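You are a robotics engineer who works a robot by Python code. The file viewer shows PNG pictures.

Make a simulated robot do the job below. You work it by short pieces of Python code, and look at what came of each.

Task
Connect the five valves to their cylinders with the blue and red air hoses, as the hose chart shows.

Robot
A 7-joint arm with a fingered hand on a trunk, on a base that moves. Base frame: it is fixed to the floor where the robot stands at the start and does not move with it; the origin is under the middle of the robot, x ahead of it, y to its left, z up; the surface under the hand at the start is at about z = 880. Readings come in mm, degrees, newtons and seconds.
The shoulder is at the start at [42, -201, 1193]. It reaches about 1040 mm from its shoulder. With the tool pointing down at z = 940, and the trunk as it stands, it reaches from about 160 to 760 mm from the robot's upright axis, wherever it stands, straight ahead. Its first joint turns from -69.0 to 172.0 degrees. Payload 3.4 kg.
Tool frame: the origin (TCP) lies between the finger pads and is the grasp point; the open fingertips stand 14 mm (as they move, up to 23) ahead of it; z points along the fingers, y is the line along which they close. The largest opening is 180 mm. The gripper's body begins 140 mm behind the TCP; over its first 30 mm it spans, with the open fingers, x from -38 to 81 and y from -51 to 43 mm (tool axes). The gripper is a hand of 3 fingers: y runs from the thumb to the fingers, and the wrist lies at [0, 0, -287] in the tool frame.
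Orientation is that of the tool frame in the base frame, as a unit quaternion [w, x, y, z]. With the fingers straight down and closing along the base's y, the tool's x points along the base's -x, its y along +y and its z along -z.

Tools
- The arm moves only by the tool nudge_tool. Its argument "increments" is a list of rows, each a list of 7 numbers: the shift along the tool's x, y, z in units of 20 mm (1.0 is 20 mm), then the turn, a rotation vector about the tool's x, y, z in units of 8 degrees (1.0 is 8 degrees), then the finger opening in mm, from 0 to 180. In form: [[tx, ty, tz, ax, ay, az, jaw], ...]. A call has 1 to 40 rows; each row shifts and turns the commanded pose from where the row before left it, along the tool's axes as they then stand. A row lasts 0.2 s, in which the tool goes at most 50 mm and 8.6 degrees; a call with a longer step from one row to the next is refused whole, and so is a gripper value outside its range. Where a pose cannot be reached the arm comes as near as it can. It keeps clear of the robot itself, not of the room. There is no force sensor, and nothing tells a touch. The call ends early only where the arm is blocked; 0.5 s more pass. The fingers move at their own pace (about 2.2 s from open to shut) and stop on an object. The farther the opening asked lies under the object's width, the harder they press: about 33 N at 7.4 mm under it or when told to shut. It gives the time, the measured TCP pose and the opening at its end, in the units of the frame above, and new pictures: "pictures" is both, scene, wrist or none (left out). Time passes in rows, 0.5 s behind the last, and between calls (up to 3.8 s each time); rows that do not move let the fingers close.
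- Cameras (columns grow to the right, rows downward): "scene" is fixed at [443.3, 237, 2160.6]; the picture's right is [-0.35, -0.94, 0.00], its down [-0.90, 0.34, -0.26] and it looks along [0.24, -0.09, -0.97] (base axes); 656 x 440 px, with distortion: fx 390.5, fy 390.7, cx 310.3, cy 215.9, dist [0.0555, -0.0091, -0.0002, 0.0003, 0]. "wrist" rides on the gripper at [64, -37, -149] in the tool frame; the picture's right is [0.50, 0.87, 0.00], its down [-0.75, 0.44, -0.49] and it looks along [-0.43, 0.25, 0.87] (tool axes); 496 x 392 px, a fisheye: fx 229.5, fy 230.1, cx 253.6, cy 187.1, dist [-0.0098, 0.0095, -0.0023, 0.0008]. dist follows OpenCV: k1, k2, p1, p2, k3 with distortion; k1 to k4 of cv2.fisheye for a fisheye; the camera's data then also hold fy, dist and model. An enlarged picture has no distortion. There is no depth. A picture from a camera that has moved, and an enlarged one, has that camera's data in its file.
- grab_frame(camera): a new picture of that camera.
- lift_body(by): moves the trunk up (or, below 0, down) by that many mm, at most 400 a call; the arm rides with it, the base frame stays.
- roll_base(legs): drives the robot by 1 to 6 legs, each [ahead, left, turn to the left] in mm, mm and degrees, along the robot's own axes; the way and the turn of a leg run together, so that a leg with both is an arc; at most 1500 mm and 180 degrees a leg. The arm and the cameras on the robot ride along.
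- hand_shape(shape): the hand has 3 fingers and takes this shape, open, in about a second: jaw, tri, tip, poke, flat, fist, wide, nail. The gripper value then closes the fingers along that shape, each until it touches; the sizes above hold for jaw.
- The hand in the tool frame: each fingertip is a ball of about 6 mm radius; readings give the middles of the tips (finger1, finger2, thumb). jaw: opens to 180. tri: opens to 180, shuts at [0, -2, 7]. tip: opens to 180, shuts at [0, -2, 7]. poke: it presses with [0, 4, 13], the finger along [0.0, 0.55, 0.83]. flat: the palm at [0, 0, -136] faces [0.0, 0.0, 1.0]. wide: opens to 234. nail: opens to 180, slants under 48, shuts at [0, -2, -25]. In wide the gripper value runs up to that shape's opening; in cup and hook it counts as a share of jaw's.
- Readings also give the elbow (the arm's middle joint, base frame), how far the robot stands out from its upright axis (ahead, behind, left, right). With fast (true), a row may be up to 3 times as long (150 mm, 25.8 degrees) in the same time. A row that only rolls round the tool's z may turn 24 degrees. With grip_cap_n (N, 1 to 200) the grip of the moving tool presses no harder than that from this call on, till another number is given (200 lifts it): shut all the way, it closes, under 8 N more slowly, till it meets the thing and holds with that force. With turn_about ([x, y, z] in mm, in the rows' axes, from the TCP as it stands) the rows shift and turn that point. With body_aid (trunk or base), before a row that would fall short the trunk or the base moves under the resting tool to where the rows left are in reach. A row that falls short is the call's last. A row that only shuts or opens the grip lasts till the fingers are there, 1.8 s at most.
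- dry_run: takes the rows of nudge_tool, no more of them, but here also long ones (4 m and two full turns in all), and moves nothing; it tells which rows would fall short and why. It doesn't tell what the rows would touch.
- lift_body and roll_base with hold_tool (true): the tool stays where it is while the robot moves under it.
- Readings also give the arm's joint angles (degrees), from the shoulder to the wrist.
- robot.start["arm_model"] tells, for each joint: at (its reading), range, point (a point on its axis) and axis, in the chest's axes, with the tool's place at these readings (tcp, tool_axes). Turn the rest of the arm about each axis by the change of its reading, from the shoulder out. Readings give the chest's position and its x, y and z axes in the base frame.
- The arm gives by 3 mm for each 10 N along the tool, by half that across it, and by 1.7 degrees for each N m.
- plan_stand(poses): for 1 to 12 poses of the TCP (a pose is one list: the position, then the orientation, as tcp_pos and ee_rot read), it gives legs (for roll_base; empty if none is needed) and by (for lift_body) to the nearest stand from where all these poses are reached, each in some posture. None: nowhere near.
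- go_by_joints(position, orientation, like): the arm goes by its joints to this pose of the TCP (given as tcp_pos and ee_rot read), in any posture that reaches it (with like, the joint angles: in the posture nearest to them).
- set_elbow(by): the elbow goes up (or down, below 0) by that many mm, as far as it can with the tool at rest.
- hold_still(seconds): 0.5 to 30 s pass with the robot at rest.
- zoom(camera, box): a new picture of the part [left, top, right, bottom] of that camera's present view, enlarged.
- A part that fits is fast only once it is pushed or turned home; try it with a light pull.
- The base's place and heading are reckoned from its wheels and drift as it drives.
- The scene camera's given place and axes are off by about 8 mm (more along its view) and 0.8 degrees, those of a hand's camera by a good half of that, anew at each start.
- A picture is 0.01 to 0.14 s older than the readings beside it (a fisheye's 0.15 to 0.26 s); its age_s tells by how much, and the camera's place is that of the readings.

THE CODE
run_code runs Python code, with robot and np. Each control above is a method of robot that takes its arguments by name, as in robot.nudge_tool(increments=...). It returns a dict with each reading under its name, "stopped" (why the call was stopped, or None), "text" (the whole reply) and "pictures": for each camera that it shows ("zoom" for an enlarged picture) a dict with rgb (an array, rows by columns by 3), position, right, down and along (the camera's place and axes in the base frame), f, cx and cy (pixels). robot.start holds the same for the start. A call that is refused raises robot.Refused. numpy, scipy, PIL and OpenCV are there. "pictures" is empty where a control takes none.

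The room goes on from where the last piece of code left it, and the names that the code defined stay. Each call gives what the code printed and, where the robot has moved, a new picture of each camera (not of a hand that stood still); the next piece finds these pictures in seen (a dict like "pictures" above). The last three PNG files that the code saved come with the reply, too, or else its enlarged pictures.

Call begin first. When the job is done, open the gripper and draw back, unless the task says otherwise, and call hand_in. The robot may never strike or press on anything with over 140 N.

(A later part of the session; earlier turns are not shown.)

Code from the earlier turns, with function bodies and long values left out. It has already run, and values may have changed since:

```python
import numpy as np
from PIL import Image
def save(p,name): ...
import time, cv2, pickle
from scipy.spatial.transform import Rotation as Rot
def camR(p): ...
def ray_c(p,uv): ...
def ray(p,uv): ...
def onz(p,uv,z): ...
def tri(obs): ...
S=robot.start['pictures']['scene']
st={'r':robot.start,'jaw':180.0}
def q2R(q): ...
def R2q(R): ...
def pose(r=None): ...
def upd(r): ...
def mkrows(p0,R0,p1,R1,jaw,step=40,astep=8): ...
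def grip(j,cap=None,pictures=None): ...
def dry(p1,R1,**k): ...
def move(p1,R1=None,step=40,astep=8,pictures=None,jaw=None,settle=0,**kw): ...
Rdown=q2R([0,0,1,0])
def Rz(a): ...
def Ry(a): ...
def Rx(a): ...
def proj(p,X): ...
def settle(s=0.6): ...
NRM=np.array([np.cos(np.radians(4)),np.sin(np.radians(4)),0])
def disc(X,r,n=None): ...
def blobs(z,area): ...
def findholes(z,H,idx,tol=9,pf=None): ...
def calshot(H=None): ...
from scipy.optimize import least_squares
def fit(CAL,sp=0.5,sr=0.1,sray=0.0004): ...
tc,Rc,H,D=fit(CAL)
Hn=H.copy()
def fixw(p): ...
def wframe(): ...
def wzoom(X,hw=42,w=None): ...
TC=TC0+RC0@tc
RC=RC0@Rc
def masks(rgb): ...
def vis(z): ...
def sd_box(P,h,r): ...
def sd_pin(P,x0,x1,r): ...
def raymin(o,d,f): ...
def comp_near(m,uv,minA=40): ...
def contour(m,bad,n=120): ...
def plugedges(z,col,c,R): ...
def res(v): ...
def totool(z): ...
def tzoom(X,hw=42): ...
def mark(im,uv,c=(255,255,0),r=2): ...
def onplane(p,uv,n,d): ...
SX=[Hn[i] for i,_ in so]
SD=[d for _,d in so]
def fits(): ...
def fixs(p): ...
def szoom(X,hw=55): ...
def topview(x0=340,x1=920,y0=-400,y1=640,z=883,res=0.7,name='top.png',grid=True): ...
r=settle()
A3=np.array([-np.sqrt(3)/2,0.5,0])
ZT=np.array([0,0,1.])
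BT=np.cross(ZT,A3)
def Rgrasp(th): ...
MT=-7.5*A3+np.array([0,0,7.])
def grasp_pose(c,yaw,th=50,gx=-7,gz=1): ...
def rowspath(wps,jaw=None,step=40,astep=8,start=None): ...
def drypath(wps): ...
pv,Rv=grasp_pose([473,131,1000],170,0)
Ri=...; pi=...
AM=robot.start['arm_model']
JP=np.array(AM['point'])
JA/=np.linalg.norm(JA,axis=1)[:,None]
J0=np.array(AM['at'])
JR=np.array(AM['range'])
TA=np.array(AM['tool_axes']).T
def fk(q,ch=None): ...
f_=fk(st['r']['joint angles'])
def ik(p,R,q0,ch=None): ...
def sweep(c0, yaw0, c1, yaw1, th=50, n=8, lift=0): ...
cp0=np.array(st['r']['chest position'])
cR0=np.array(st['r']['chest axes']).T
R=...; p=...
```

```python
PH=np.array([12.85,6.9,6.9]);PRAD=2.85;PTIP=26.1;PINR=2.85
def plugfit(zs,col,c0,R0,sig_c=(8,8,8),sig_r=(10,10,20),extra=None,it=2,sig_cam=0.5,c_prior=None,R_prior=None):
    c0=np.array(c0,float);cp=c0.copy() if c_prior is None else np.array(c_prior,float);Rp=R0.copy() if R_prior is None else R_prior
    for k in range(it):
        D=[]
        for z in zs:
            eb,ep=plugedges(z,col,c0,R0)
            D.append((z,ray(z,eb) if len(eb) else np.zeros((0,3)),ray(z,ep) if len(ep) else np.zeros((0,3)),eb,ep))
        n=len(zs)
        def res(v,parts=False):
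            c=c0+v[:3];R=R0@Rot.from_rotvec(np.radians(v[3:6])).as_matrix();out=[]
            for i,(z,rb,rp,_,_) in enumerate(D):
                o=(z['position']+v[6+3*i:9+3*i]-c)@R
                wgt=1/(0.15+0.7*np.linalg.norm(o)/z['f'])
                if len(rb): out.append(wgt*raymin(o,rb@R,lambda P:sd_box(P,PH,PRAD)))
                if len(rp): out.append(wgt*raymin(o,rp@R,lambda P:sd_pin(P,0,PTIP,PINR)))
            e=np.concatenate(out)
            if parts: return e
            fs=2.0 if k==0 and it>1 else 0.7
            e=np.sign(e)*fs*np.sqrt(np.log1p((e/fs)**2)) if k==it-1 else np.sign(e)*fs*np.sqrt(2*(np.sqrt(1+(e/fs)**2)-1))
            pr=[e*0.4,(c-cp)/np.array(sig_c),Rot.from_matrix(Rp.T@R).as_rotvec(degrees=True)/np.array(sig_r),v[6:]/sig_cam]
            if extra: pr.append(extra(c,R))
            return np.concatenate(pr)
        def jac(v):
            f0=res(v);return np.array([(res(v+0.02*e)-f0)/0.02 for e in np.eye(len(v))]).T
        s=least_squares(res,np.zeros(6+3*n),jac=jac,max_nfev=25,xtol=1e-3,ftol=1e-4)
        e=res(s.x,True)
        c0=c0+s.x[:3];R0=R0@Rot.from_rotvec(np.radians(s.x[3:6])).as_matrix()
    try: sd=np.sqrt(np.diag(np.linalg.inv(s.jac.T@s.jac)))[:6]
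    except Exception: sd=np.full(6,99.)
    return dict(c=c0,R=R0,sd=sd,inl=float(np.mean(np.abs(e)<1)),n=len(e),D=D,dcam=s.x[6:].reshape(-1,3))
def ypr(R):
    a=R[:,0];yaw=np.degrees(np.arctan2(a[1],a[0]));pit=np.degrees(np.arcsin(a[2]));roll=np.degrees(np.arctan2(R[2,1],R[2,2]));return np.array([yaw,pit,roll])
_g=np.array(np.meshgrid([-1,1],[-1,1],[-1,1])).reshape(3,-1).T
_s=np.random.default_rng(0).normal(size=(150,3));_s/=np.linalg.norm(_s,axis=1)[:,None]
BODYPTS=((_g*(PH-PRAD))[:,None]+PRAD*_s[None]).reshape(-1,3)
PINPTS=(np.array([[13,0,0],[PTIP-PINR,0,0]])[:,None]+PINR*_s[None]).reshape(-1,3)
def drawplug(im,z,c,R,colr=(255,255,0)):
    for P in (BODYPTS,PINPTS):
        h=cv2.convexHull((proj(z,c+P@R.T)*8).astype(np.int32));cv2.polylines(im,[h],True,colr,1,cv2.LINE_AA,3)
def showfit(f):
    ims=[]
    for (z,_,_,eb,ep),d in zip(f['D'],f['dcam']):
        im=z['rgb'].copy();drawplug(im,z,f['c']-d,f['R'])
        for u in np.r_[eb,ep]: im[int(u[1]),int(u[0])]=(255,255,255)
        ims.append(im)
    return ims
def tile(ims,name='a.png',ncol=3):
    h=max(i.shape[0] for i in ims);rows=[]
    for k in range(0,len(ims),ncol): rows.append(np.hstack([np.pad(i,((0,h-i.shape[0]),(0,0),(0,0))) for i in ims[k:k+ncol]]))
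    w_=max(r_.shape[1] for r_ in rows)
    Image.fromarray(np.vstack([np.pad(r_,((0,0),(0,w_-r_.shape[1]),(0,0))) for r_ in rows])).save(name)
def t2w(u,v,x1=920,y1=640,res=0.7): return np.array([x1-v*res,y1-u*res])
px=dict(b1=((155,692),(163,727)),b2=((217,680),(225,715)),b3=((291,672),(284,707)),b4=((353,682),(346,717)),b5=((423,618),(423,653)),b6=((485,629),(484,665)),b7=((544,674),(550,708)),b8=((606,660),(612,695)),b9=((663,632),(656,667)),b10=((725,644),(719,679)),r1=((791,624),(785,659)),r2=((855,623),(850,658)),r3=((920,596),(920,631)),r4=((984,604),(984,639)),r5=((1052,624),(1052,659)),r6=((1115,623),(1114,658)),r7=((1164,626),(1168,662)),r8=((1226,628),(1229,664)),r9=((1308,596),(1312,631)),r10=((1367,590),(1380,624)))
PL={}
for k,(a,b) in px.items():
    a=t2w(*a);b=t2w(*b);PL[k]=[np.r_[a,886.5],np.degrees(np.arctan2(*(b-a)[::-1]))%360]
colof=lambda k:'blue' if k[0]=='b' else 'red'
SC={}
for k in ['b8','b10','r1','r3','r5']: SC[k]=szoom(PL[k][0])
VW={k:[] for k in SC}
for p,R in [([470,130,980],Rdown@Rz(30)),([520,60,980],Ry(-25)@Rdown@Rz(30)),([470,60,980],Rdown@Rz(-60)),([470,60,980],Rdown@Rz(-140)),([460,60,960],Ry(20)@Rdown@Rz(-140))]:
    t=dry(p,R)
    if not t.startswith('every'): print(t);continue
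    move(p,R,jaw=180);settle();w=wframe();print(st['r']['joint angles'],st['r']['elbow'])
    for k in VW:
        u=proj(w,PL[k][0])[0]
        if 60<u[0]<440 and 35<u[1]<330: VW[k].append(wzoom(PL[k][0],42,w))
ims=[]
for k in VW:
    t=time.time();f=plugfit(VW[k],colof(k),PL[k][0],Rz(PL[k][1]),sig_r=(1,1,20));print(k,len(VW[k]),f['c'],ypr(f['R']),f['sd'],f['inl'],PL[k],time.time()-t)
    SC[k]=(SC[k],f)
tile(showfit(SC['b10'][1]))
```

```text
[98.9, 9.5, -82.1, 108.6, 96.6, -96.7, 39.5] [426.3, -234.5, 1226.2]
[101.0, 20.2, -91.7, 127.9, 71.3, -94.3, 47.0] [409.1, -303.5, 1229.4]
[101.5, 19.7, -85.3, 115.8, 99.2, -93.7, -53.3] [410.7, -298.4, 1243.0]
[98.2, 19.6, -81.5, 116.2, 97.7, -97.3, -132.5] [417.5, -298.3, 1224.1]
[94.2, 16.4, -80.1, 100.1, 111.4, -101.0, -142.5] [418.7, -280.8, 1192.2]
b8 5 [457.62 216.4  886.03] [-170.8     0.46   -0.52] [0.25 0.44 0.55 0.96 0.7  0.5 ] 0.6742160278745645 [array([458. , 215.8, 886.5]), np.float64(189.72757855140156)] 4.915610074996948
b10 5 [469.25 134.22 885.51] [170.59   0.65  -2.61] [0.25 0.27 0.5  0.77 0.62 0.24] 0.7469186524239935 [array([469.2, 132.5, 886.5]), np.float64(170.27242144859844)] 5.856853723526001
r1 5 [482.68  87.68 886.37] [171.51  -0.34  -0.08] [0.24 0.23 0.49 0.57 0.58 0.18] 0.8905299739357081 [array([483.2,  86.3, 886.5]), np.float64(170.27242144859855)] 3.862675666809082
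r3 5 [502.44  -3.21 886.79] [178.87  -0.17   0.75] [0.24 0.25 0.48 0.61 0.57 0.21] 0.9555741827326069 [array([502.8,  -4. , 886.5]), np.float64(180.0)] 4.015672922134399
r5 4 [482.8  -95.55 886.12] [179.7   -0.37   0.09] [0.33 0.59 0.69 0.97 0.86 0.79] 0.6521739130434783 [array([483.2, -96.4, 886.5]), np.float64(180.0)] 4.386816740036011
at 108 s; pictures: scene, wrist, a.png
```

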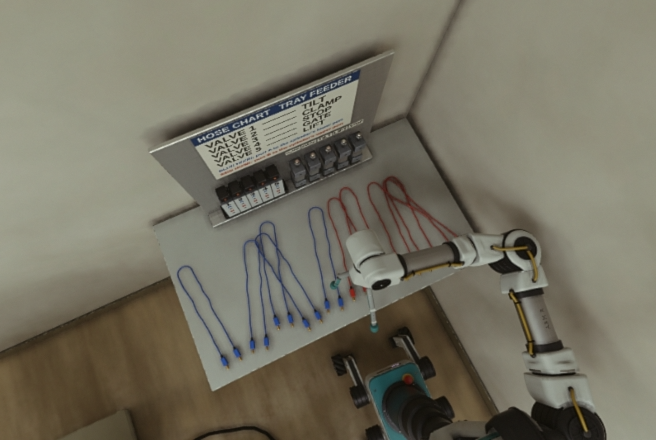

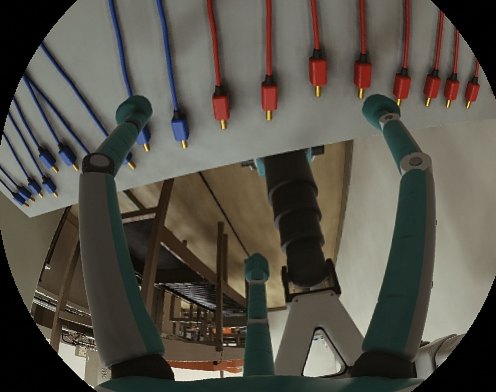

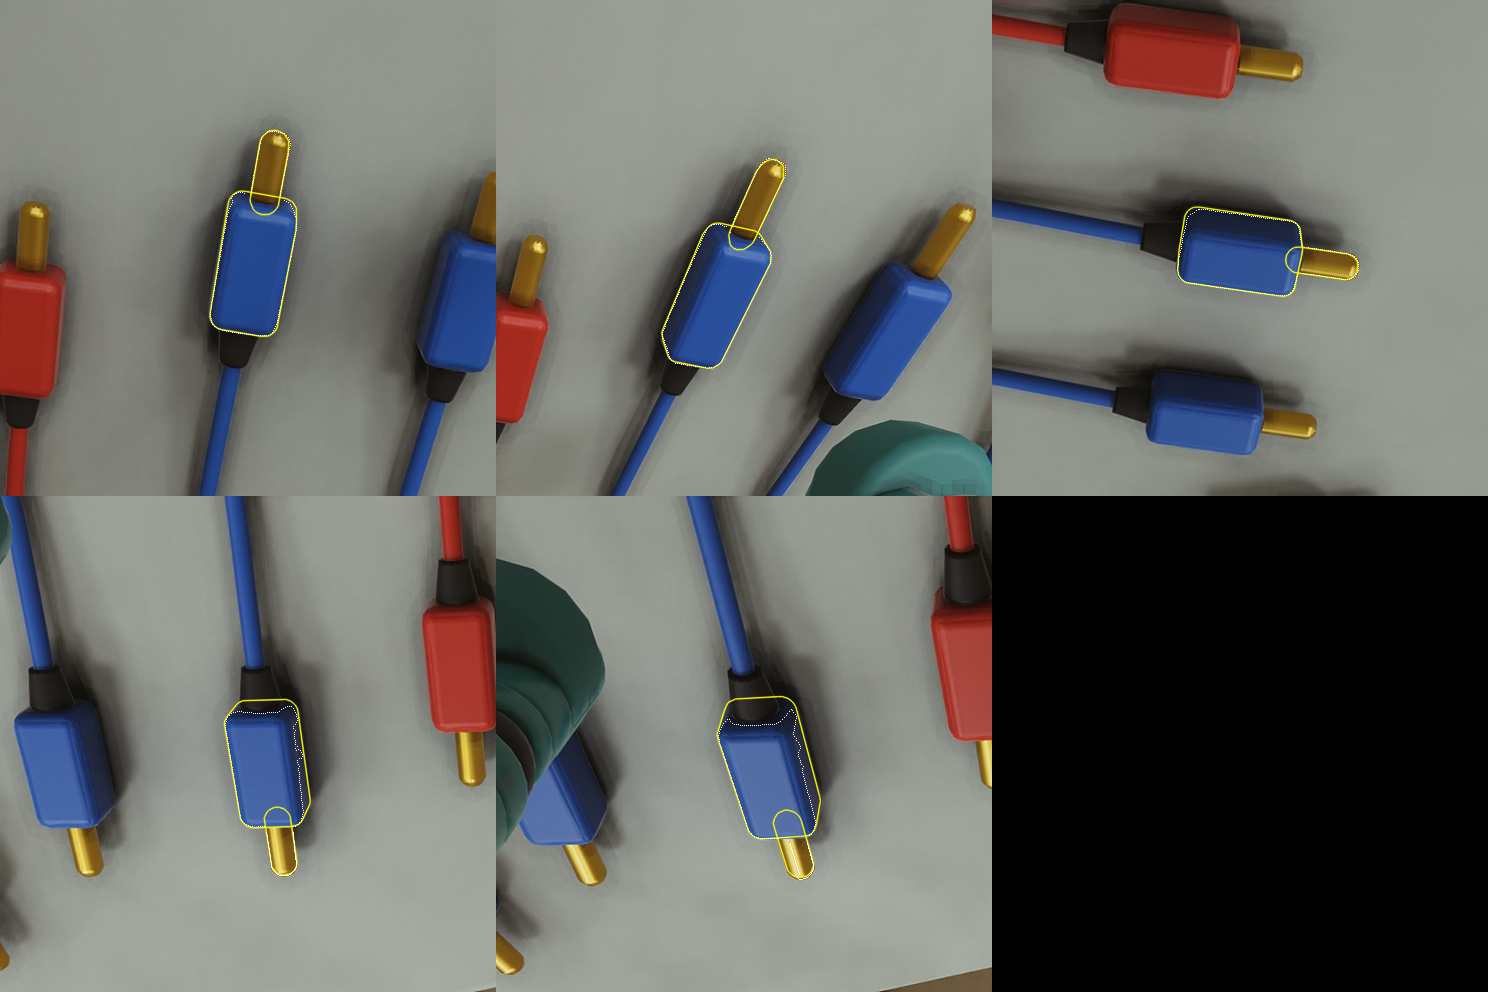

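```python
def masks(rgb):
    f=cv2.GaussianBlur(rgb.astype(np.float32),(0,0),0.9);r,g,b=f[...,0],f[...,1],f[...,2]
    red=(r-g>0.28*r+2)&(r-b>0.28*r+2)&(r>28)&((r-g)>1.8*(g-b))
    blue=(b-r>0.2*b+1)&(b-g>0.1*b+2)&(b>20)
    gold=(r-b>0.36*r)&(g-b>0.22*r)&(r>50)&(r>=g-6)
    teal=(g-r>0.22*g+1)&(b-g<0.08*g+1)&(g-b<0.25*g)&(g>16)
    return dict(red=red,blue=blue,gold=gold,teal=teal)
ZP=886.3
for k in VW:
    f=plugfit(VW[k],colof(k),np.r_[PL[k][0][:2],ZP],Rz(PL[k][1]),sig_c=(8,8,0.3),sig_r=(0.5,0.5,20))
    z=SC[k][0];g=plugfit([z],colof(k),np.r_[PL[k][0][:2],ZP],Rz(PL[k][1]),sig_c=(8,8,0.05),sig_r=(0.1,0.1,20),sig_cam=0.01)
    print(k,f['c'],ypr(f['R']),f['inl'],'| scene',g['c'],ypr(g['R']),g['inl'])
    SC[k]=(z,f,g)
    for _ in range(3): SX.append(f['c']);SD.append(ray_c(z,proj(z,g['c']))[0])
sx=fits();S2=fixs(S)
tile(showfit(SC['b10'][1])[3:]+showfit(SC['b10'][2]))
```

```text
b8 [457.5  216.57 886.33] [-170.12    0.04   -0.24] 0.9280070237050044 | scene [457.93 216.07 886.3 ] [-170.62    0.     -0.  ] 0.9801324503311258
b10 [469.17 133.91 886.33] [170.28   0.09  -0.36] 0.9433229813664596 | scene [469.72 133.23 886.3 ] [169.77   0.    -0.  ] 0.9939024390243902
r1 [482.66  87.62 886.46] [171.57  -0.02   0.13] 0.9137353433835846 | scene [483.36  87.13 886.3 ] [170.98   0.    -0.  ] 0.9937888198757764
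r3 [502.44  -3.23 886.52] [178.84  -0.02   0.17] 0.9301346801346801 | scene [503.11  -3.48 886.3 ] [178.61   0.    -0.  ] 0.9354838709677419
r5 [482.72 -95.38 886.33] [179.49  -0.12   0.  ] 0.644927536231884 | scene [483.18 -95.49 886.3 ] [179.02   0.    -0.  ] 0.8860759493670886
[ 5.39  4.16  1.19  0.21 -0.02  0.46] 0.38276090115078465
at 108 s; pictures: a.png
```

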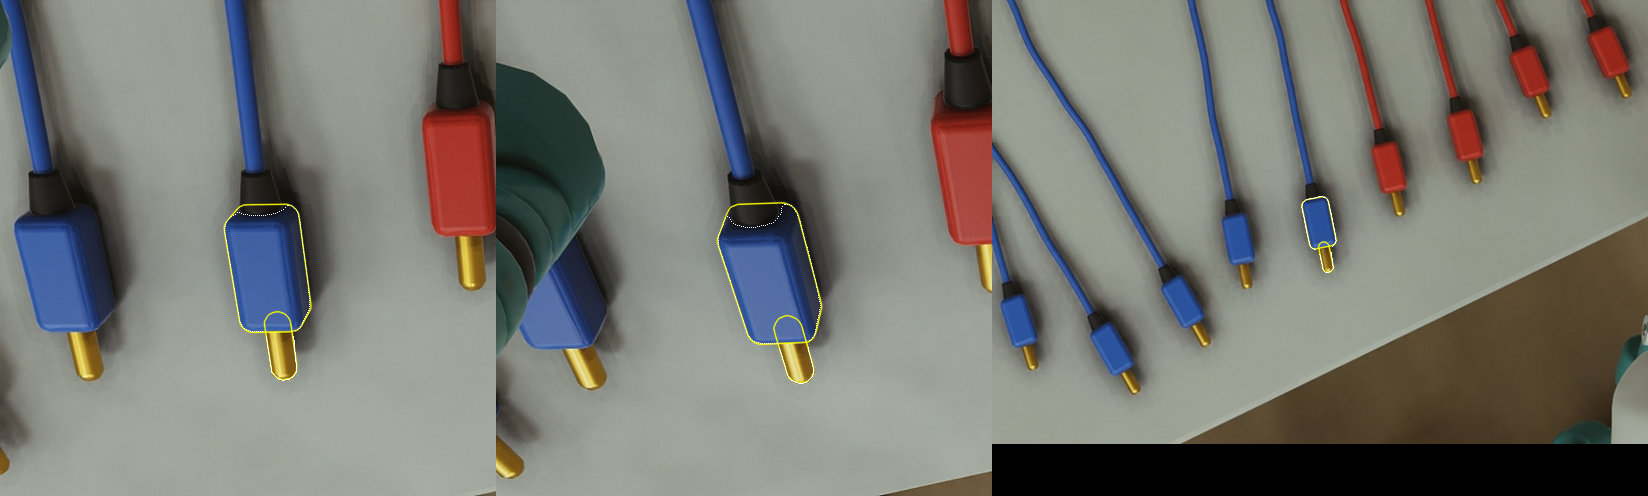

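```python
move([440,60,1050],Rdown@Rz(-60))
r=upd(robot.roll_base(legs=[[100,150,0]]));print(r['text'])
print({a:b for a,b in r['pictures']['scene'].items() if a!='rgb'})
```

```text
clock: 112.9
tcp_pos: [543.0, 208.6, 1051.2]
ee_rot: [-0.002, -0.504, 0.864, 0.003]
grip_width: 180.0
shape: jaw
fingertips: [[84.4, 48.4, 7.9], [-84.1, 48.0, 7.6], [-0.5, -96.0, 7.9]]
joint angles: [112.5, 19.7, -84.6, 116.9, 111.0, -92.4, -51.7]
elbow: [497.7, -147.3, 1313.9]
trunk travel left (down, up): [-301.0, 241.0]
robot x, y, heading: [107.1, 154.1, 0.3]
stands out: [533.0, 281.0, 269.0, 372.0]
chest position: [129.6, 141.7, 1194.4]
chest axes: [[0.9972, 0.0059, -0.0745], [-0.0053, 1.0, 0.0073], [0.0745, -0.0069, 0.9972]]
{'position': array([ 443.3,  237. , 2160.6]), 'right': array([-0.35, -0.94,  0.  ]), 'down': array([-0.9 ,  0.34, -0.26]), 'along': array([ 0.24, -0.09, -0.97]), 'f': 390.5, 'cx': 310.3, 'cy': 215.9, 'fy': 390.7, 'dist': array([ 0.06, -0.01, -0.  ,  0.  ,  0.  ]), 'model': 'radial', 'age_s': 0.045}
at 113 s; pictures: scene, wrist
```

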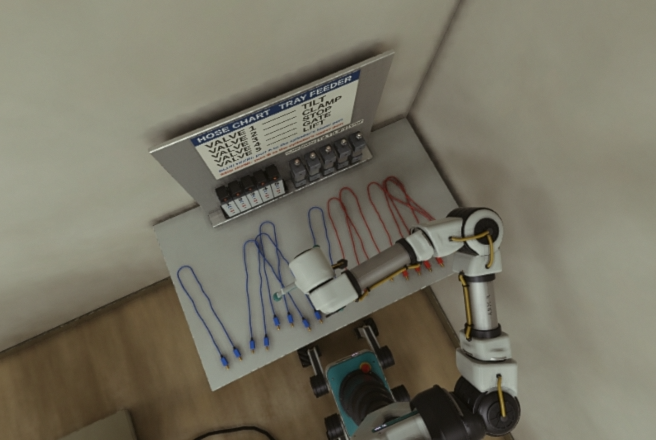

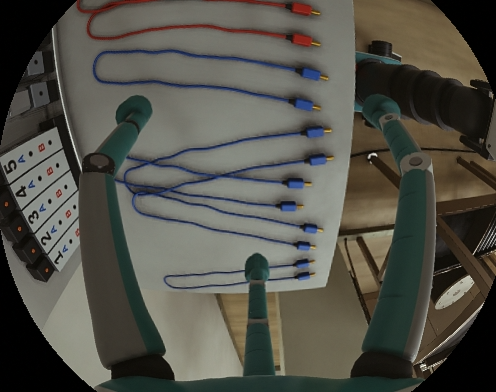

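```python
WT={'R':np.eye(3),'t':np.zeros(3)}
def pose(r=None):
    r=r or st['r']; return WT['R']@np.array(r['tcp_pos'],float)+WT['t'],WT['R']@q2R(r['ee_rot'])
def fixw(p):
    p=dict(p);R=camR(p);U,_,Vt=np.linalg.svd(R);R=U@Vt
    p['rawpos']=np.array(p['position'],float)+R@tc;p['rawR']=R@Rc
    p['position']=WT['R']@p['rawpos']+WT['t'];R2=WT['R']@p['rawR']
    p['right'],p['down'],p['along']=R2.T
    return p
def setcam(p,o,R):
    p=dict(p);p['position']=o;p['right'],p['down'],p['along']=R.T;return p
def cam2tool(o,R):
    Rt=R@RC.T;return o-Rt@TC,Rt
FREE=set(range(20))
def locate(tol=6,sp=1.0,sr=0.15,groups=None,w=None,show=None):
    w=w or wframe();obs={}
    for idx in groups or ([0,1,2,5,6,7],[2,3,4,7,8,9],[10,11,12,15,16,17],[12,13,14,17,18,19]):
        idx=[i for i in idx if i in FREE]
        if not idx: continue
        u=proj(w,Hn[idx]);ok=(u[:,0]>40)&(u[:,0]<456)&(u[:,1]>10)&(u[:,1]<340)
        if ok.sum()<1: continue
        idx=[i for i,o in zip(idx,ok) if o];u=u[ok]
        hw=max(42,0.5*np.ptp(u,axis=0).max()+14)
        z=wzoom(Hn[idx],min(hw,110),w);fh=findholes(z,Hn,idx,tol=tol)
        if show is not None:
            im=z['rgb'].copy();[mark(im,v,r=6) for v in fh.values()];show.append(im)
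        for k,uv in fh.items(): obs.setdefault(k,[]).append(ray_c(z,uv)[0])
    ks=sorted(obs)
    if not ks: return dict(o=w['position'],R=camR(w),n=0,w=w,ks=[],rms=0,d=np.zeros(6))
    ob=np.array([np.mean(obs[k],0) for k in ks]);ob/=np.linalg.norm(ob,axis=1)[:,None]
    def un(x): return w['position']+x[:3],Rot.from_rotvec(np.radians(x[3:])).as_matrix()@camR(w)
    def res(x):
        o,R=un(x);v=(Hn[ks]-o)@R;v/=np.linalg.norm(v,axis=1)[:,None]
        return np.r_[((v-ob)/0.0004).ravel(),x[:3]/sp,x[3:]/sr]
    s=least_squares(res,np.zeros(6));s=least_squares(res,s.x,loss='cauchy',f_scale=2.0);o,R=un(s.x)
    return dict(o=o,R=R,n=len(ks),ks=ks,w=w,rms=float(np.sqrt(np.mean(s.fun[:-6]**2))),d=s.x)
def anchor(Ls):
    dR=Rot.from_matrix([L['R']@L['w']['rawR'].T for L in Ls]).mean().as_rotvec()
    R=Rot.from_rotvec([0,0,dR[2]]).as_matrix();t=np.mean([L['o']-R@L['w']['rawpos'] for L in Ls],0)
    t[2]=0
    WT['R'],WT['t']=R,t
    print('anchor',np.degrees(dR),t,[(L['o']-R@L['w']['rawpos']-t).round(1).tolist() for L in Ls])
settle(2)
Ls=[]
for c in ([700,230,1030],[720,130,1000],[720,30,1020]):
    move(*grasp_pose(c,3.8));settle(1);L=locate(tol=16,sp=10,sr=1);print(L['n'],L['rms'],L['d'],st['r']['joint angles']);Ls.append(L)
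anchor(Ls)
ims=[]
move([640,290,1000],Ry(-15)@Rdown@Rz(30));settle()
ims.append(wzoom([735,295,884],55)['rgb']);ims.append(wzoom([610,290,884],42)['rgb'])
move([720,0,1000],Ry(-15)@Rdown@Rz(30));settle()
ims.append(wzoom([755,5,884],50)['rgb'])
move([680,-160,1000],Ry(-15)@Rdown@Rz(30));settle()
ims.append(wzoom([750,-185,884],55)['rgb']);ims.append(wzoom([670,-215,884],50)['rgb'])
print(st['r']['elbow'])
tile([i[::-1,::-1] for i in ims])
```

```text
17 0.12624162765840322 [-1.11 -1.94  0.06  0.03  0.09 -0.09] [104.8, 19.7, -100.6, 130.0, 45.0, -93.9, 48.9]
18 0.14309082069012913 [-1.99 -1.4   0.08 -0.06  0.09 -0.29] [102.2, 35.9, -105.3, 136.0, 36.9, -87.1, 43.3]
15 0.293771563417436 [-2.92 -1.97 -0.69 -0.06  0.07 -0.01] [103.5, 52.3, -105.5, 140.8, 36.7, -80.1, 33.7]
anchor [-0.03  0.09 -0.13] [-2.27 -0.54  0.  ] [[0.7, -0.2, 0.1], [0.0, 0.4, 0.1], [-0.7, -0.2, -0.7]]
STOPPED: stopped in row 4: the arm was blocked; the commanded pose is now the measured one
[398.3, -342.3, 1230.6]
at 133 s; pictures: scene, wrist, a.png
```

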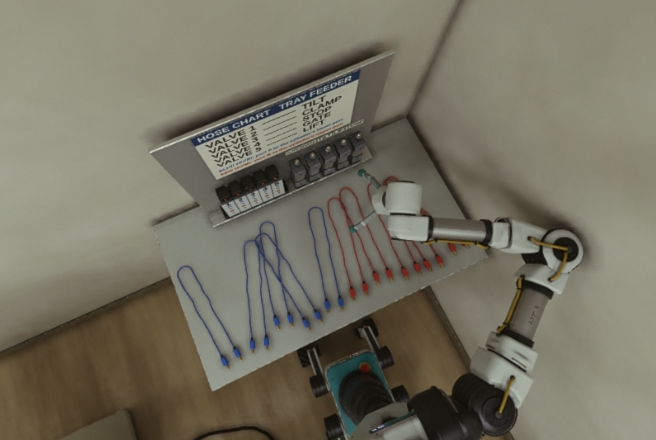

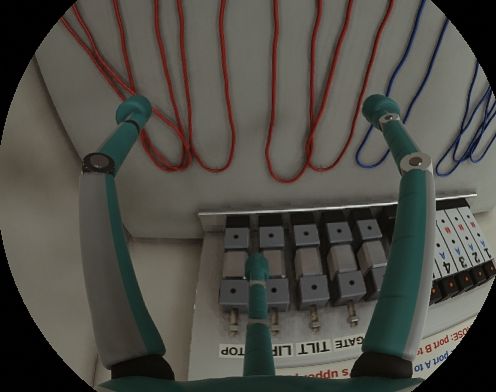

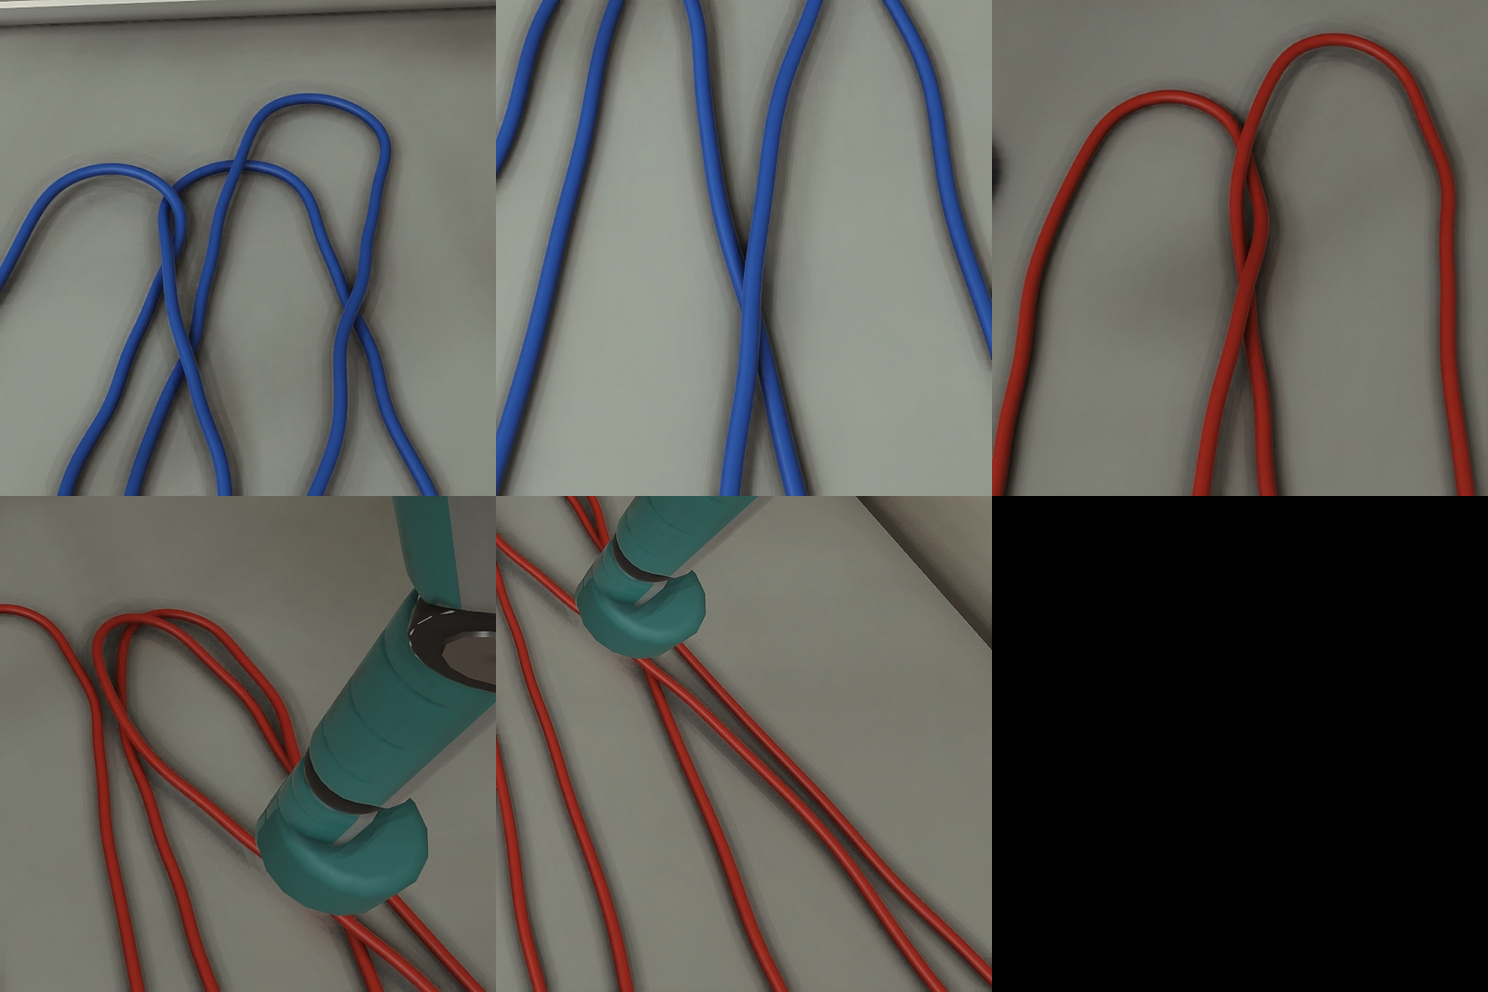

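```python
print(st['r']['text'])
z=fixs(robot.zoom(camera='scene',box=[400,240,656,440])['pictures']['zoom']);save(z,'a.png')
r=move([640,80,1040],Ry(-15)@Rdown@Rz(30),step=25);print(r['elbow'],r['stands out'])
r=upd(robot.roll_base(legs=[[0,100,0]]));r=settle(2);print(r['text'])
print(onz(S2,[(470,345),(500,405)],0),onz(S2,[(470,345),(500,405)],80))
```

```text
clock: 133.0
tcp_pos: [708.0, -62.6, 999.9]
ee_rot: [0.127, 0.254, 0.958, 0.036]
grip_width: 180.0
shape: jaw
fingertips: [[84.4, 48.4, 7.9], [-83.7, 47.4, 7.3], [-0.5, -96.0, 7.9]]
joint angles: [103.5, 54.0, -89.8, 119.1, 84.6, -87.8, 5.0]
elbow: [398.3, -342.3, 1230.6]
trunk travel left (down, up): [-299.0, 243.0]
robot x, y, heading: [105.0, 148.7, 0.3]
stands out: [708.0, 282.0, 269.0, 567.0]
chest position: [129.8, 146.4, 1193.3]
chest axes: [[0.9971, 0.0057, -0.0753], [-0.0054, 1.0, 0.0038], [0.0753, -0.0033, 0.9972]]
[458.7, -262.9, 1267.1] [641.0, 282.0, 269.0, 491.0]
clock: 139.8
tcp_pos: [640.7, 198.7, 1039.9]
ee_rot: [0.13, 0.251, 0.959, 0.026]
grip_width: 180.0
shape: jaw
fingertips: [[84.4, 48.4, 7.9], [-83.8, 49.4, 8.3], [-0.5, -96.0, 7.9]]
joint angles: [106.6, 37.9, -86.0, 125.9, 89.7, -93.7, 27.7]
elbow: [461.1, -160.5, 1268.8]
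trunk travel left (down, up): [-305.0, 238.0]
robot x, y, heading: [105.1, 252.6, 0.3]
stands out: [641.0, 282.0, 269.0, 468.0]
chest position: [127.8, 261.3, 1198.7]
chest axes: [[0.9974, 0.0062, -0.0714], [-0.007, 0.9999, -0.0101], [0.0713, 0.0106, 0.9974]]
[[  44.82 -485.75    0.  ]
 [-255.45 -490.94    0.  ]] [[  59.76 -458.85   80.  ]
 [-229.39 -463.85   80.  ]]
at 140 s; pictures: scene, wrist, a.png
```

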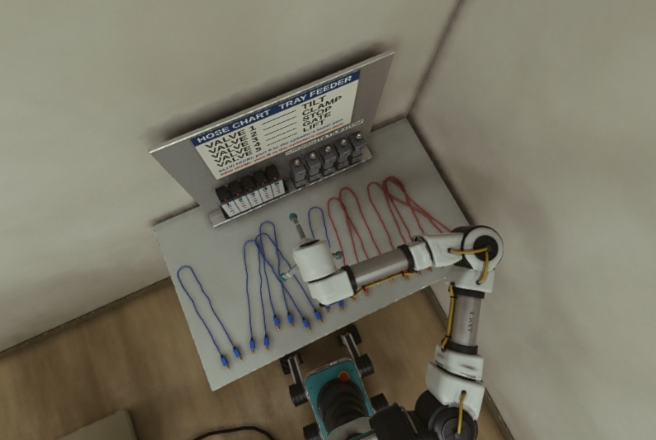

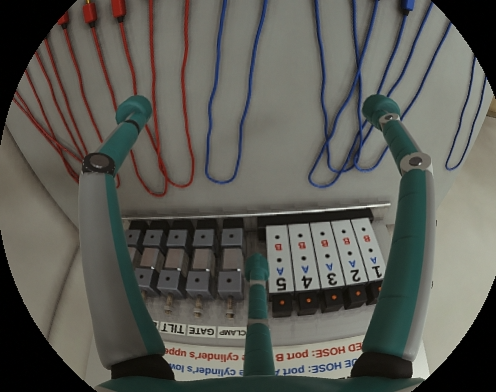

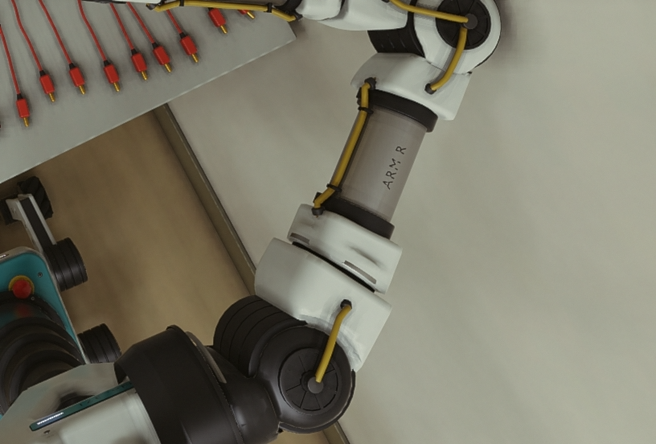

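```python
Ls=[]
for c in ([750,230,1010],[750,130,990],[750,50,1010]):
    move(*grasp_pose(c,3.8));settle(1);L=locate(tol=16,sp=10,sr=1);print(L['n'],L['rms'],L['d'],st['r']['joint angles'],st['r']['elbow'],st['r']['chest position']);Ls.append(L)
anchor(Ls)
WRIST=np.array([0,0,-287.])
def swing(yaw1,c1,th1=50,yaw0=None,th0=50,lift=0,n=None,gx=-7,gz=1):
    # waypoints from the present pose; the wrist goes nearly straight, the plug frame stays level
    p0,R0=pose()
    if yaw0 is None:
        yaw0=ypr(R0@Rgrasp(th0).T)[0]
        if yaw0<-60: yaw0+=360
    p1,R1=grasp_pose(c1,yaw1,th1,gx,gz);n=n or max(1,int(abs(yaw1-yaw0)/20+0.5));out=[]
    k=np.array([0,0,-287*SWK])
    w0=p0+R0@k;w1=p1+R1@k
    for s in np.linspace(0,1,n+1)[1:]:
        R=Rz(yaw0+(yaw1-yaw0)*s)@Rgrasp(th0+(th1-th0)*s);w=w0*(1-s)+w1*s+[0,0,lift*np.sin(np.pi*s)]
        out.append((w-R@k,R))
    return out
SWK=0.6
def go(wps,step=35,astep=8,jaw=None,check=True,**kw):
    if check:
        t=drypath(wps)
        if not t.startswith('every'): print('DRY:',t);raise RuntimeError('unreachable')
    if jaw is not None: st['jaw']=jaw
    rows=rowspath(wps,step=step,astep=astep)
    for i in range(0,len(rows),40):
        r=upd(robot.nudge_tool(increments=rows[i:i+40],**kw))
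        if r.get('stopped'): raise RuntimeError('stopped')
    return r
c=SC['b10'][1]['c'];yaw=ypr(SC['b10'][1]['R'])[0]
wps=swing(yaw,c+[0,0,70])
print([w[0].round(0) for w in wps]);print(drypath(wps+[grasp_pose(c,yaw)]))
```

```text
14 0.16037470677871324 [ 1.22 10.11 -0.79 -0.37 -0.03  0.32] [96.9, 39.5, -100.4, 131.6, 35.5, -83.5, 36.2] [465.3, -176.1, 1204.5] [128.3, 252.1, 1195.6]
16 0.2794563390550798 [ 0.33  3.74  0.68 -0.25 -0.02 -0.01] [94.0, 52.9, -102.1, 134.8, 30.4, -76.2, 29.9] [402.6, -244.6, 1195.4] [127.2, 234.0, 1198.4]
16 0.2222679220554284 [ 0.11 -1.62  0.02 -0.01  0.06 -0.13] [97.1, 60.6, -101.1, 136.3, 34.9, -72.1, 23.3] [364.6, -278.2, 1206.7] [128.1, 237.0, 1199.8]
anchor [-0.21  0.   -0.07] [-1.6   2.92  0.  ] [[0.8, 6.0, -0.8], [-0.2, -0.3, 0.7], [-0.5, -5.7, 0.0]]
[array([ 730.,  118., 1016.]), array([ 702.,  164., 1009.]), array([ 662.,  197., 1002.]), array([615., 215., 995.]), array([568., 215., 988.]), array([525., 200., 981.]), array([493., 171., 975.]), array([477., 133., 968.])]
every row is in reach
at 149 s; pictures: scene, wrist, 338_zoom.png, 339_zoom.png, 340_zoom.png
```

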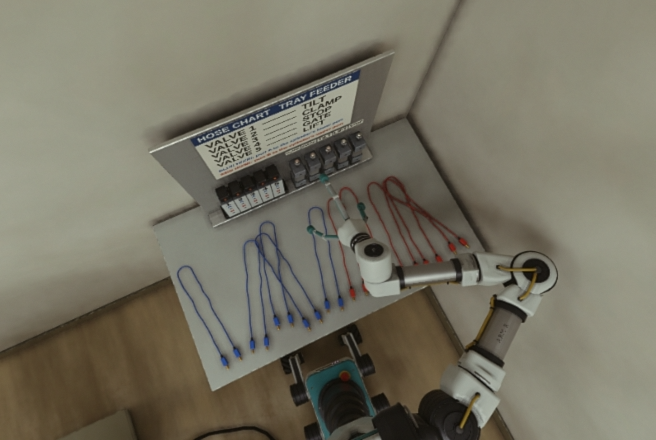

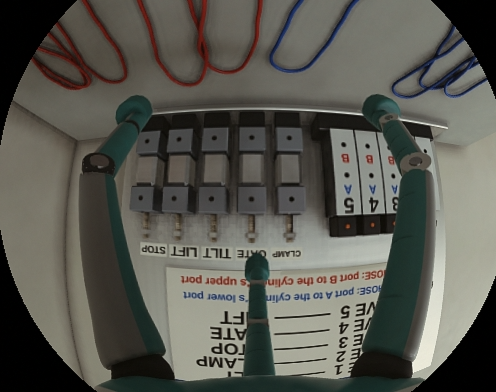

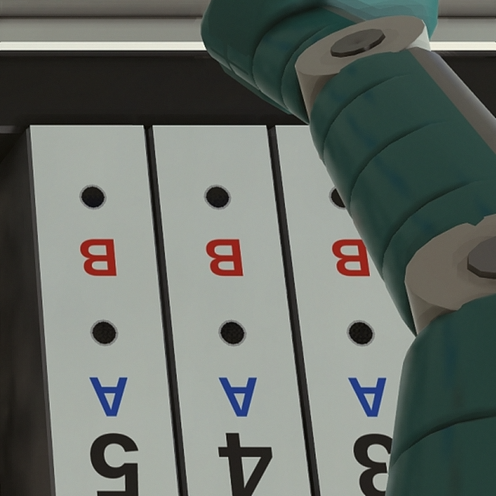

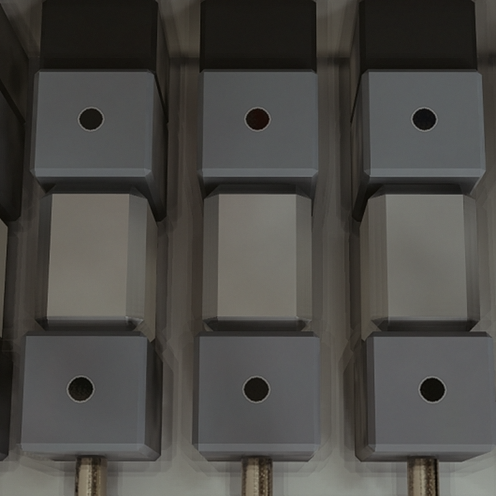

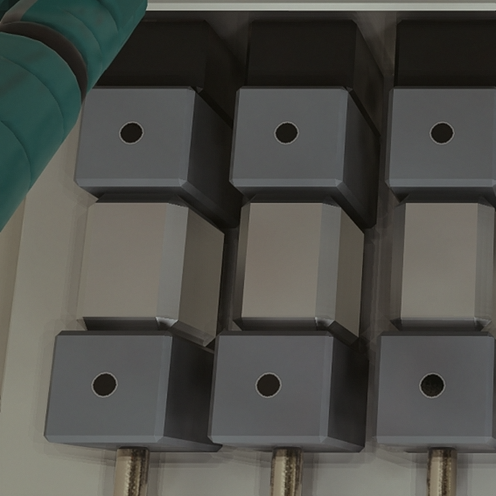

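```python
for i in range(14):
    r=settle(0.5 if i<10 else 5);print(r['clock'],r['tcp_pos'],r['chest position'],r['robot x, y, heading'])
```

```text
149.6 [743.5, 62.8, 1022.8] [128.1, 236.9, 1199.8] [105.1, 243.8, 0.2]
150.2 [743.5, 62.9, 1022.8] [126.6, 237.1, 1199.5] [105.1, 243.8, 0.2]
150.7 [743.5, 62.9, 1022.8] [126.6, 237.2, 1199.5] [105.1, 243.8, 0.2]
151.2 [743.5, 63.0, 1022.8] [126.6, 237.2, 1199.5] [105.1, 243.8, 0.2]
151.7 [743.5, 62.9, 1022.8] [126.6, 237.2, 1199.5] [105.1, 243.8, 0.2]
152.2 [743.5, 62.9, 1022.8] [126.6, 237.2, 1199.5] [105.1, 243.8, 0.2]
152.7 [743.5, 62.8, 1022.8] [126.6, 237.2, 1199.5] [105.1, 243.8, 0.2]
153.2 [743.5, 62.9, 1022.8] [126.6, 237.2, 1199.5] [105.1, 243.8, 0.2]
153.7 [743.5, 62.9, 1022.8] [126.6, 237.2, 1199.5] [105.1, 243.8, 0.2]
154.2 [743.5, 62.9, 1022.8] [126.6, 237.2, 1199.5] [105.1, 243.8, 0.2]
159.2 [743.5, 62.9, 1022.8] [126.6, 237.2, 1199.5] [105.1, 243.8, 0.2]
164.2 [743.5, 62.9, 1022.8] [126.6, 237.2, 1199.5] [105.1, 243.8, 0.2]
169.2 [743.5, 62.9, 1022.8] [126.6, 237.2, 1199.5] [105.1, 243.8, 0.2]
174.2 [743.5, 62.9, 1022.8] [126.6, 237.2, 1199.5] [105.1, 243.8, 0.2]
at 174 s; pictures: scene, wrist
```

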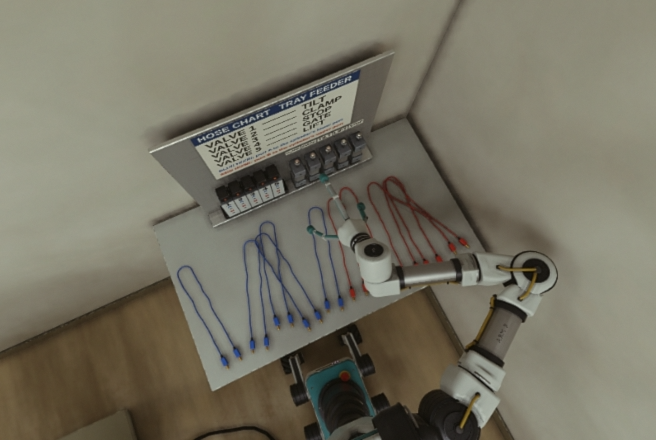

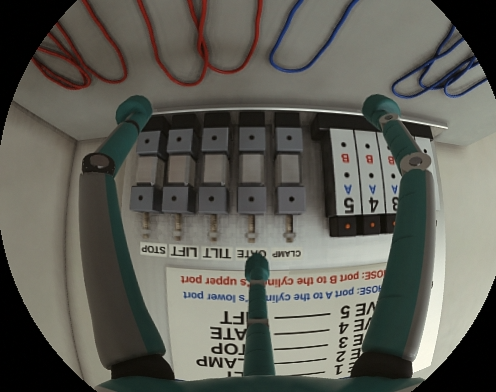

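```python
Ls=[]
for c in ([750,50,1010],[750,130,990],[750,230,1010]):
    move(*grasp_pose(c,3.8),step=25);settle(1.5);L=locate(tol=16,sp=10,sr=1);print(L['n'],L['rms'],L['d'],st['r']['chest position']);Ls.append(L)
anchor(Ls)
c=SC['b10'][1]['c'];yaw=ypr(SC['b10'][1]['R'])[0]
r=go(swing(yaw,c+[0,0,70]),jaw=28)
r=move(*grasp_pose(c+[0,0,30],yaw),step=15);r=settle(1.5);print(r['text']);print(pose()[0],grasp_pose(c+[0,0,30],yaw)[0])
z=wzoom(c,42);f=plugfit([z],'blue',c,Rz(yaw),sig_c=(3,3,0.3),sig_r=(0.3,0.3,3));print(f['c']-c,ypr(f['R']),f['sd'],f['inl'])
tile(showfit(f)+[szoom(c)['rgb']])
```

```text
17 0.37070581316901446 [-0.74 -5.47 -0.23  0.09  0.03 -0.21] [126.5, 237.1, 1199.5]
16 0.18242988651891662 [-1.48 -5.57  0.23 -0.05  0.05 -0.21] [126.0, 236.7, 1199.1]
17 0.27076876817437684 [ 0.39 -5.46 -1.2  -0.01  0.01 -0.13] [128.9, 239.2, 1194.5]
anchor [ 0.01  0.03 -0.25] [-2.59 -0.7   0.  ] [[0.1, 0.0, -0.2], [-0.9, -0.1, 0.2], [0.7, 0.0, -1.2]]
clock: 192.2
tcp_pos: [479.0, 135.9, 929.3]
ee_rot: [0.075, 0.853, -0.307, -0.415]
grip_width: 27.9
shape: jaw
fingertips: [[17.5, 10.0, 6.8], [-16.8, 9.6, 7.0], [0.0, -19.8, 7.1]]
joint angles: [89.4, 39.9, -88.1, 102.6, 134.5, -103.1, -161.6]
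elbow: [463.0, -180.1, 1168.7]
trunk travel left (down, up): [-300.0, 242.0]
robot x, y, heading: [105.1, 243.8, 0.2]
stands out: [650.0, 276.0, 267.0, 498.0]
chest position: [128.4, 236.9, 1195.3]
chest axes: [[0.9972, 0.0066, -0.0742], [-0.0063, 1.0, 0.0039], [0.0742, -0.0034, 0.9972]]
[477.   133.08 929.3 ] [476.61 132.63 927.57]
[-2.62  0.71 -0.07] [169.92  -0.    -0.  ] [1.19 0.5  0.29 0.3  0.28 0.6 ] 0.6275862068965518
at 192 s; pictures: scene, wrist, a.png
```

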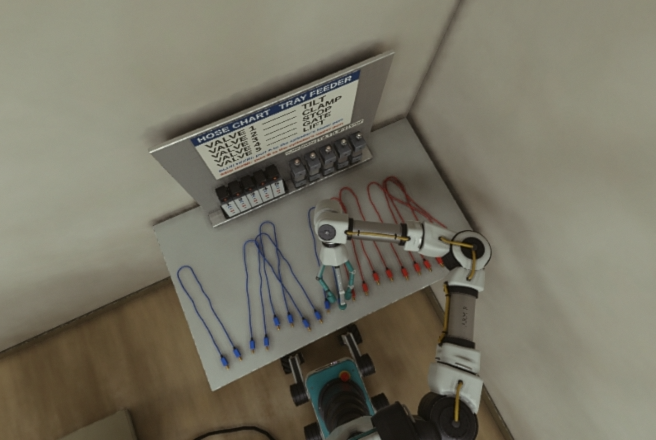

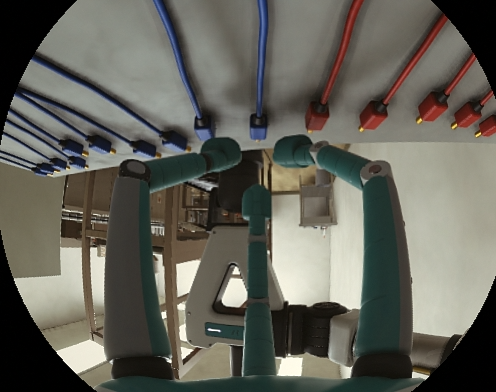

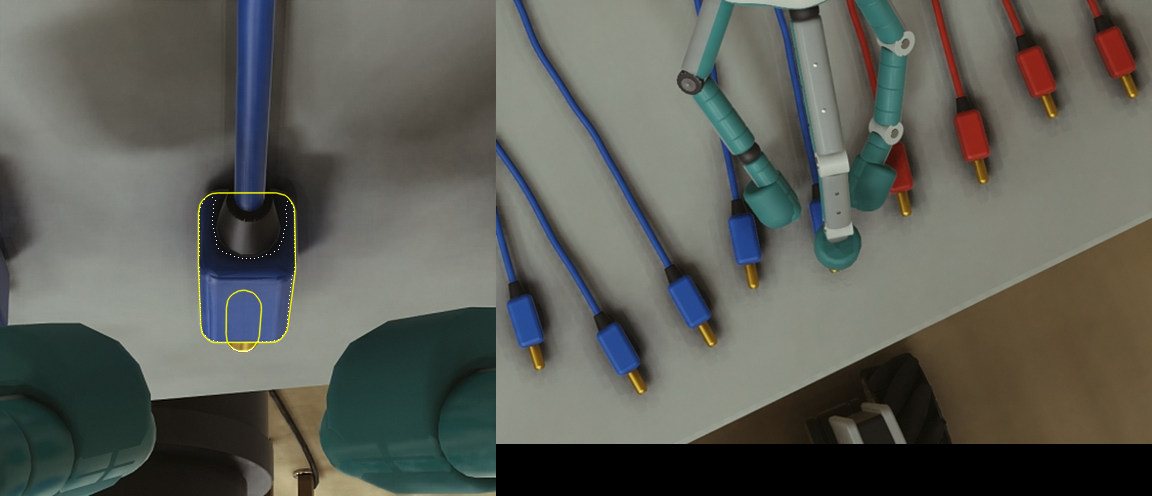

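```python
def rel(d,dR=None,step=10,jaw=None,hold=0,**kw):
    p0,R0=pose();R1=R0 if dR is None else dR@R0
    return move(p0+np.array(d,float),R1,step=step,jaw=jaw,settle=hold,**kw)
def toolpose(w): return cam2tool(w['position'],camR(w))
def inhand(f,i=0):
    z=f['D'][i][0];p,R=cam2tool(z['position']+f['dcam'][i],camR(z))
    M=p+R@MT
    return (M-f['c'])@f['R'], ypr((R@Rgrasp(50).T).T@f['R'])
print(toolpose(z)[0],inhand(f))
ims=[]
for dz in [-20,-2,-2,-2,-2]:
    rel([0,0,dz],step=7);r=settle(1)
    z=wzoom(c,42);f=plugfit([z],'blue',c,Rz(yaw),sig_c=(0.7,3,3),sig_r=(0.3,0.3,3),sig_cam=0.05)
    print(dz,pose()[0],toolpose(z)[0],inhand(f)[0],f['inl'],r['fingertips']);ims+=showfit(f)
tile(ims)
```

```text
[476.51 134.44 927.33] (array([-9.38, -1.78, 31.09]), array([-0.29,  0.18, -0.02]))
-20 [477.   132.18 906.6 ] [478.37 134.07 906.29] [-8.75 -2.28  3.01] 0.18032786885245902 [[17.5, 10.0, 6.8], [-16.8, 9.6, 7.0], [0.0, -19.8, 7.1]]
-2 [477.5  132.88 905.5 ] [476.55 134.26 906.13] [-6.81 -2.45  0.13] 0.11926605504587157 [[17.5, 10.0, 6.8], [-16.8, 9.6, 7.0], [0.0, -19.8, 7.1]]
-2 [476.9  132.38 904.3 ] [476.87 133.53 904.44] [-7.19 -2.18 -1.84] 0.10697674418604651 [[16.3, 11.2, 6.2], [-16.8, 9.6, 7.0], [0.0, -19.8, 7.1]]
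-2 [477.1  133.28 904.2 ] [477.37 134.27 902.69] [-7.64 -2.21 -1.52] 0.1152073732718894 [[17.6, 11.6, 8.0], [-16.8, 9.6, 7.0], [0.0, -19.8, 7.1]]
-2 [478.   132.58 903.8 ] [476.82 134.49 902.92] [-7.11 -2.28 -2.86] 0.11059907834101383 [[17.4, 10.7, 7.2], [-16.8, 9.6, 7.0], [0.0, -19.8, 7.1]]
at 201 s; pictures: scene, wrist, a.png
```

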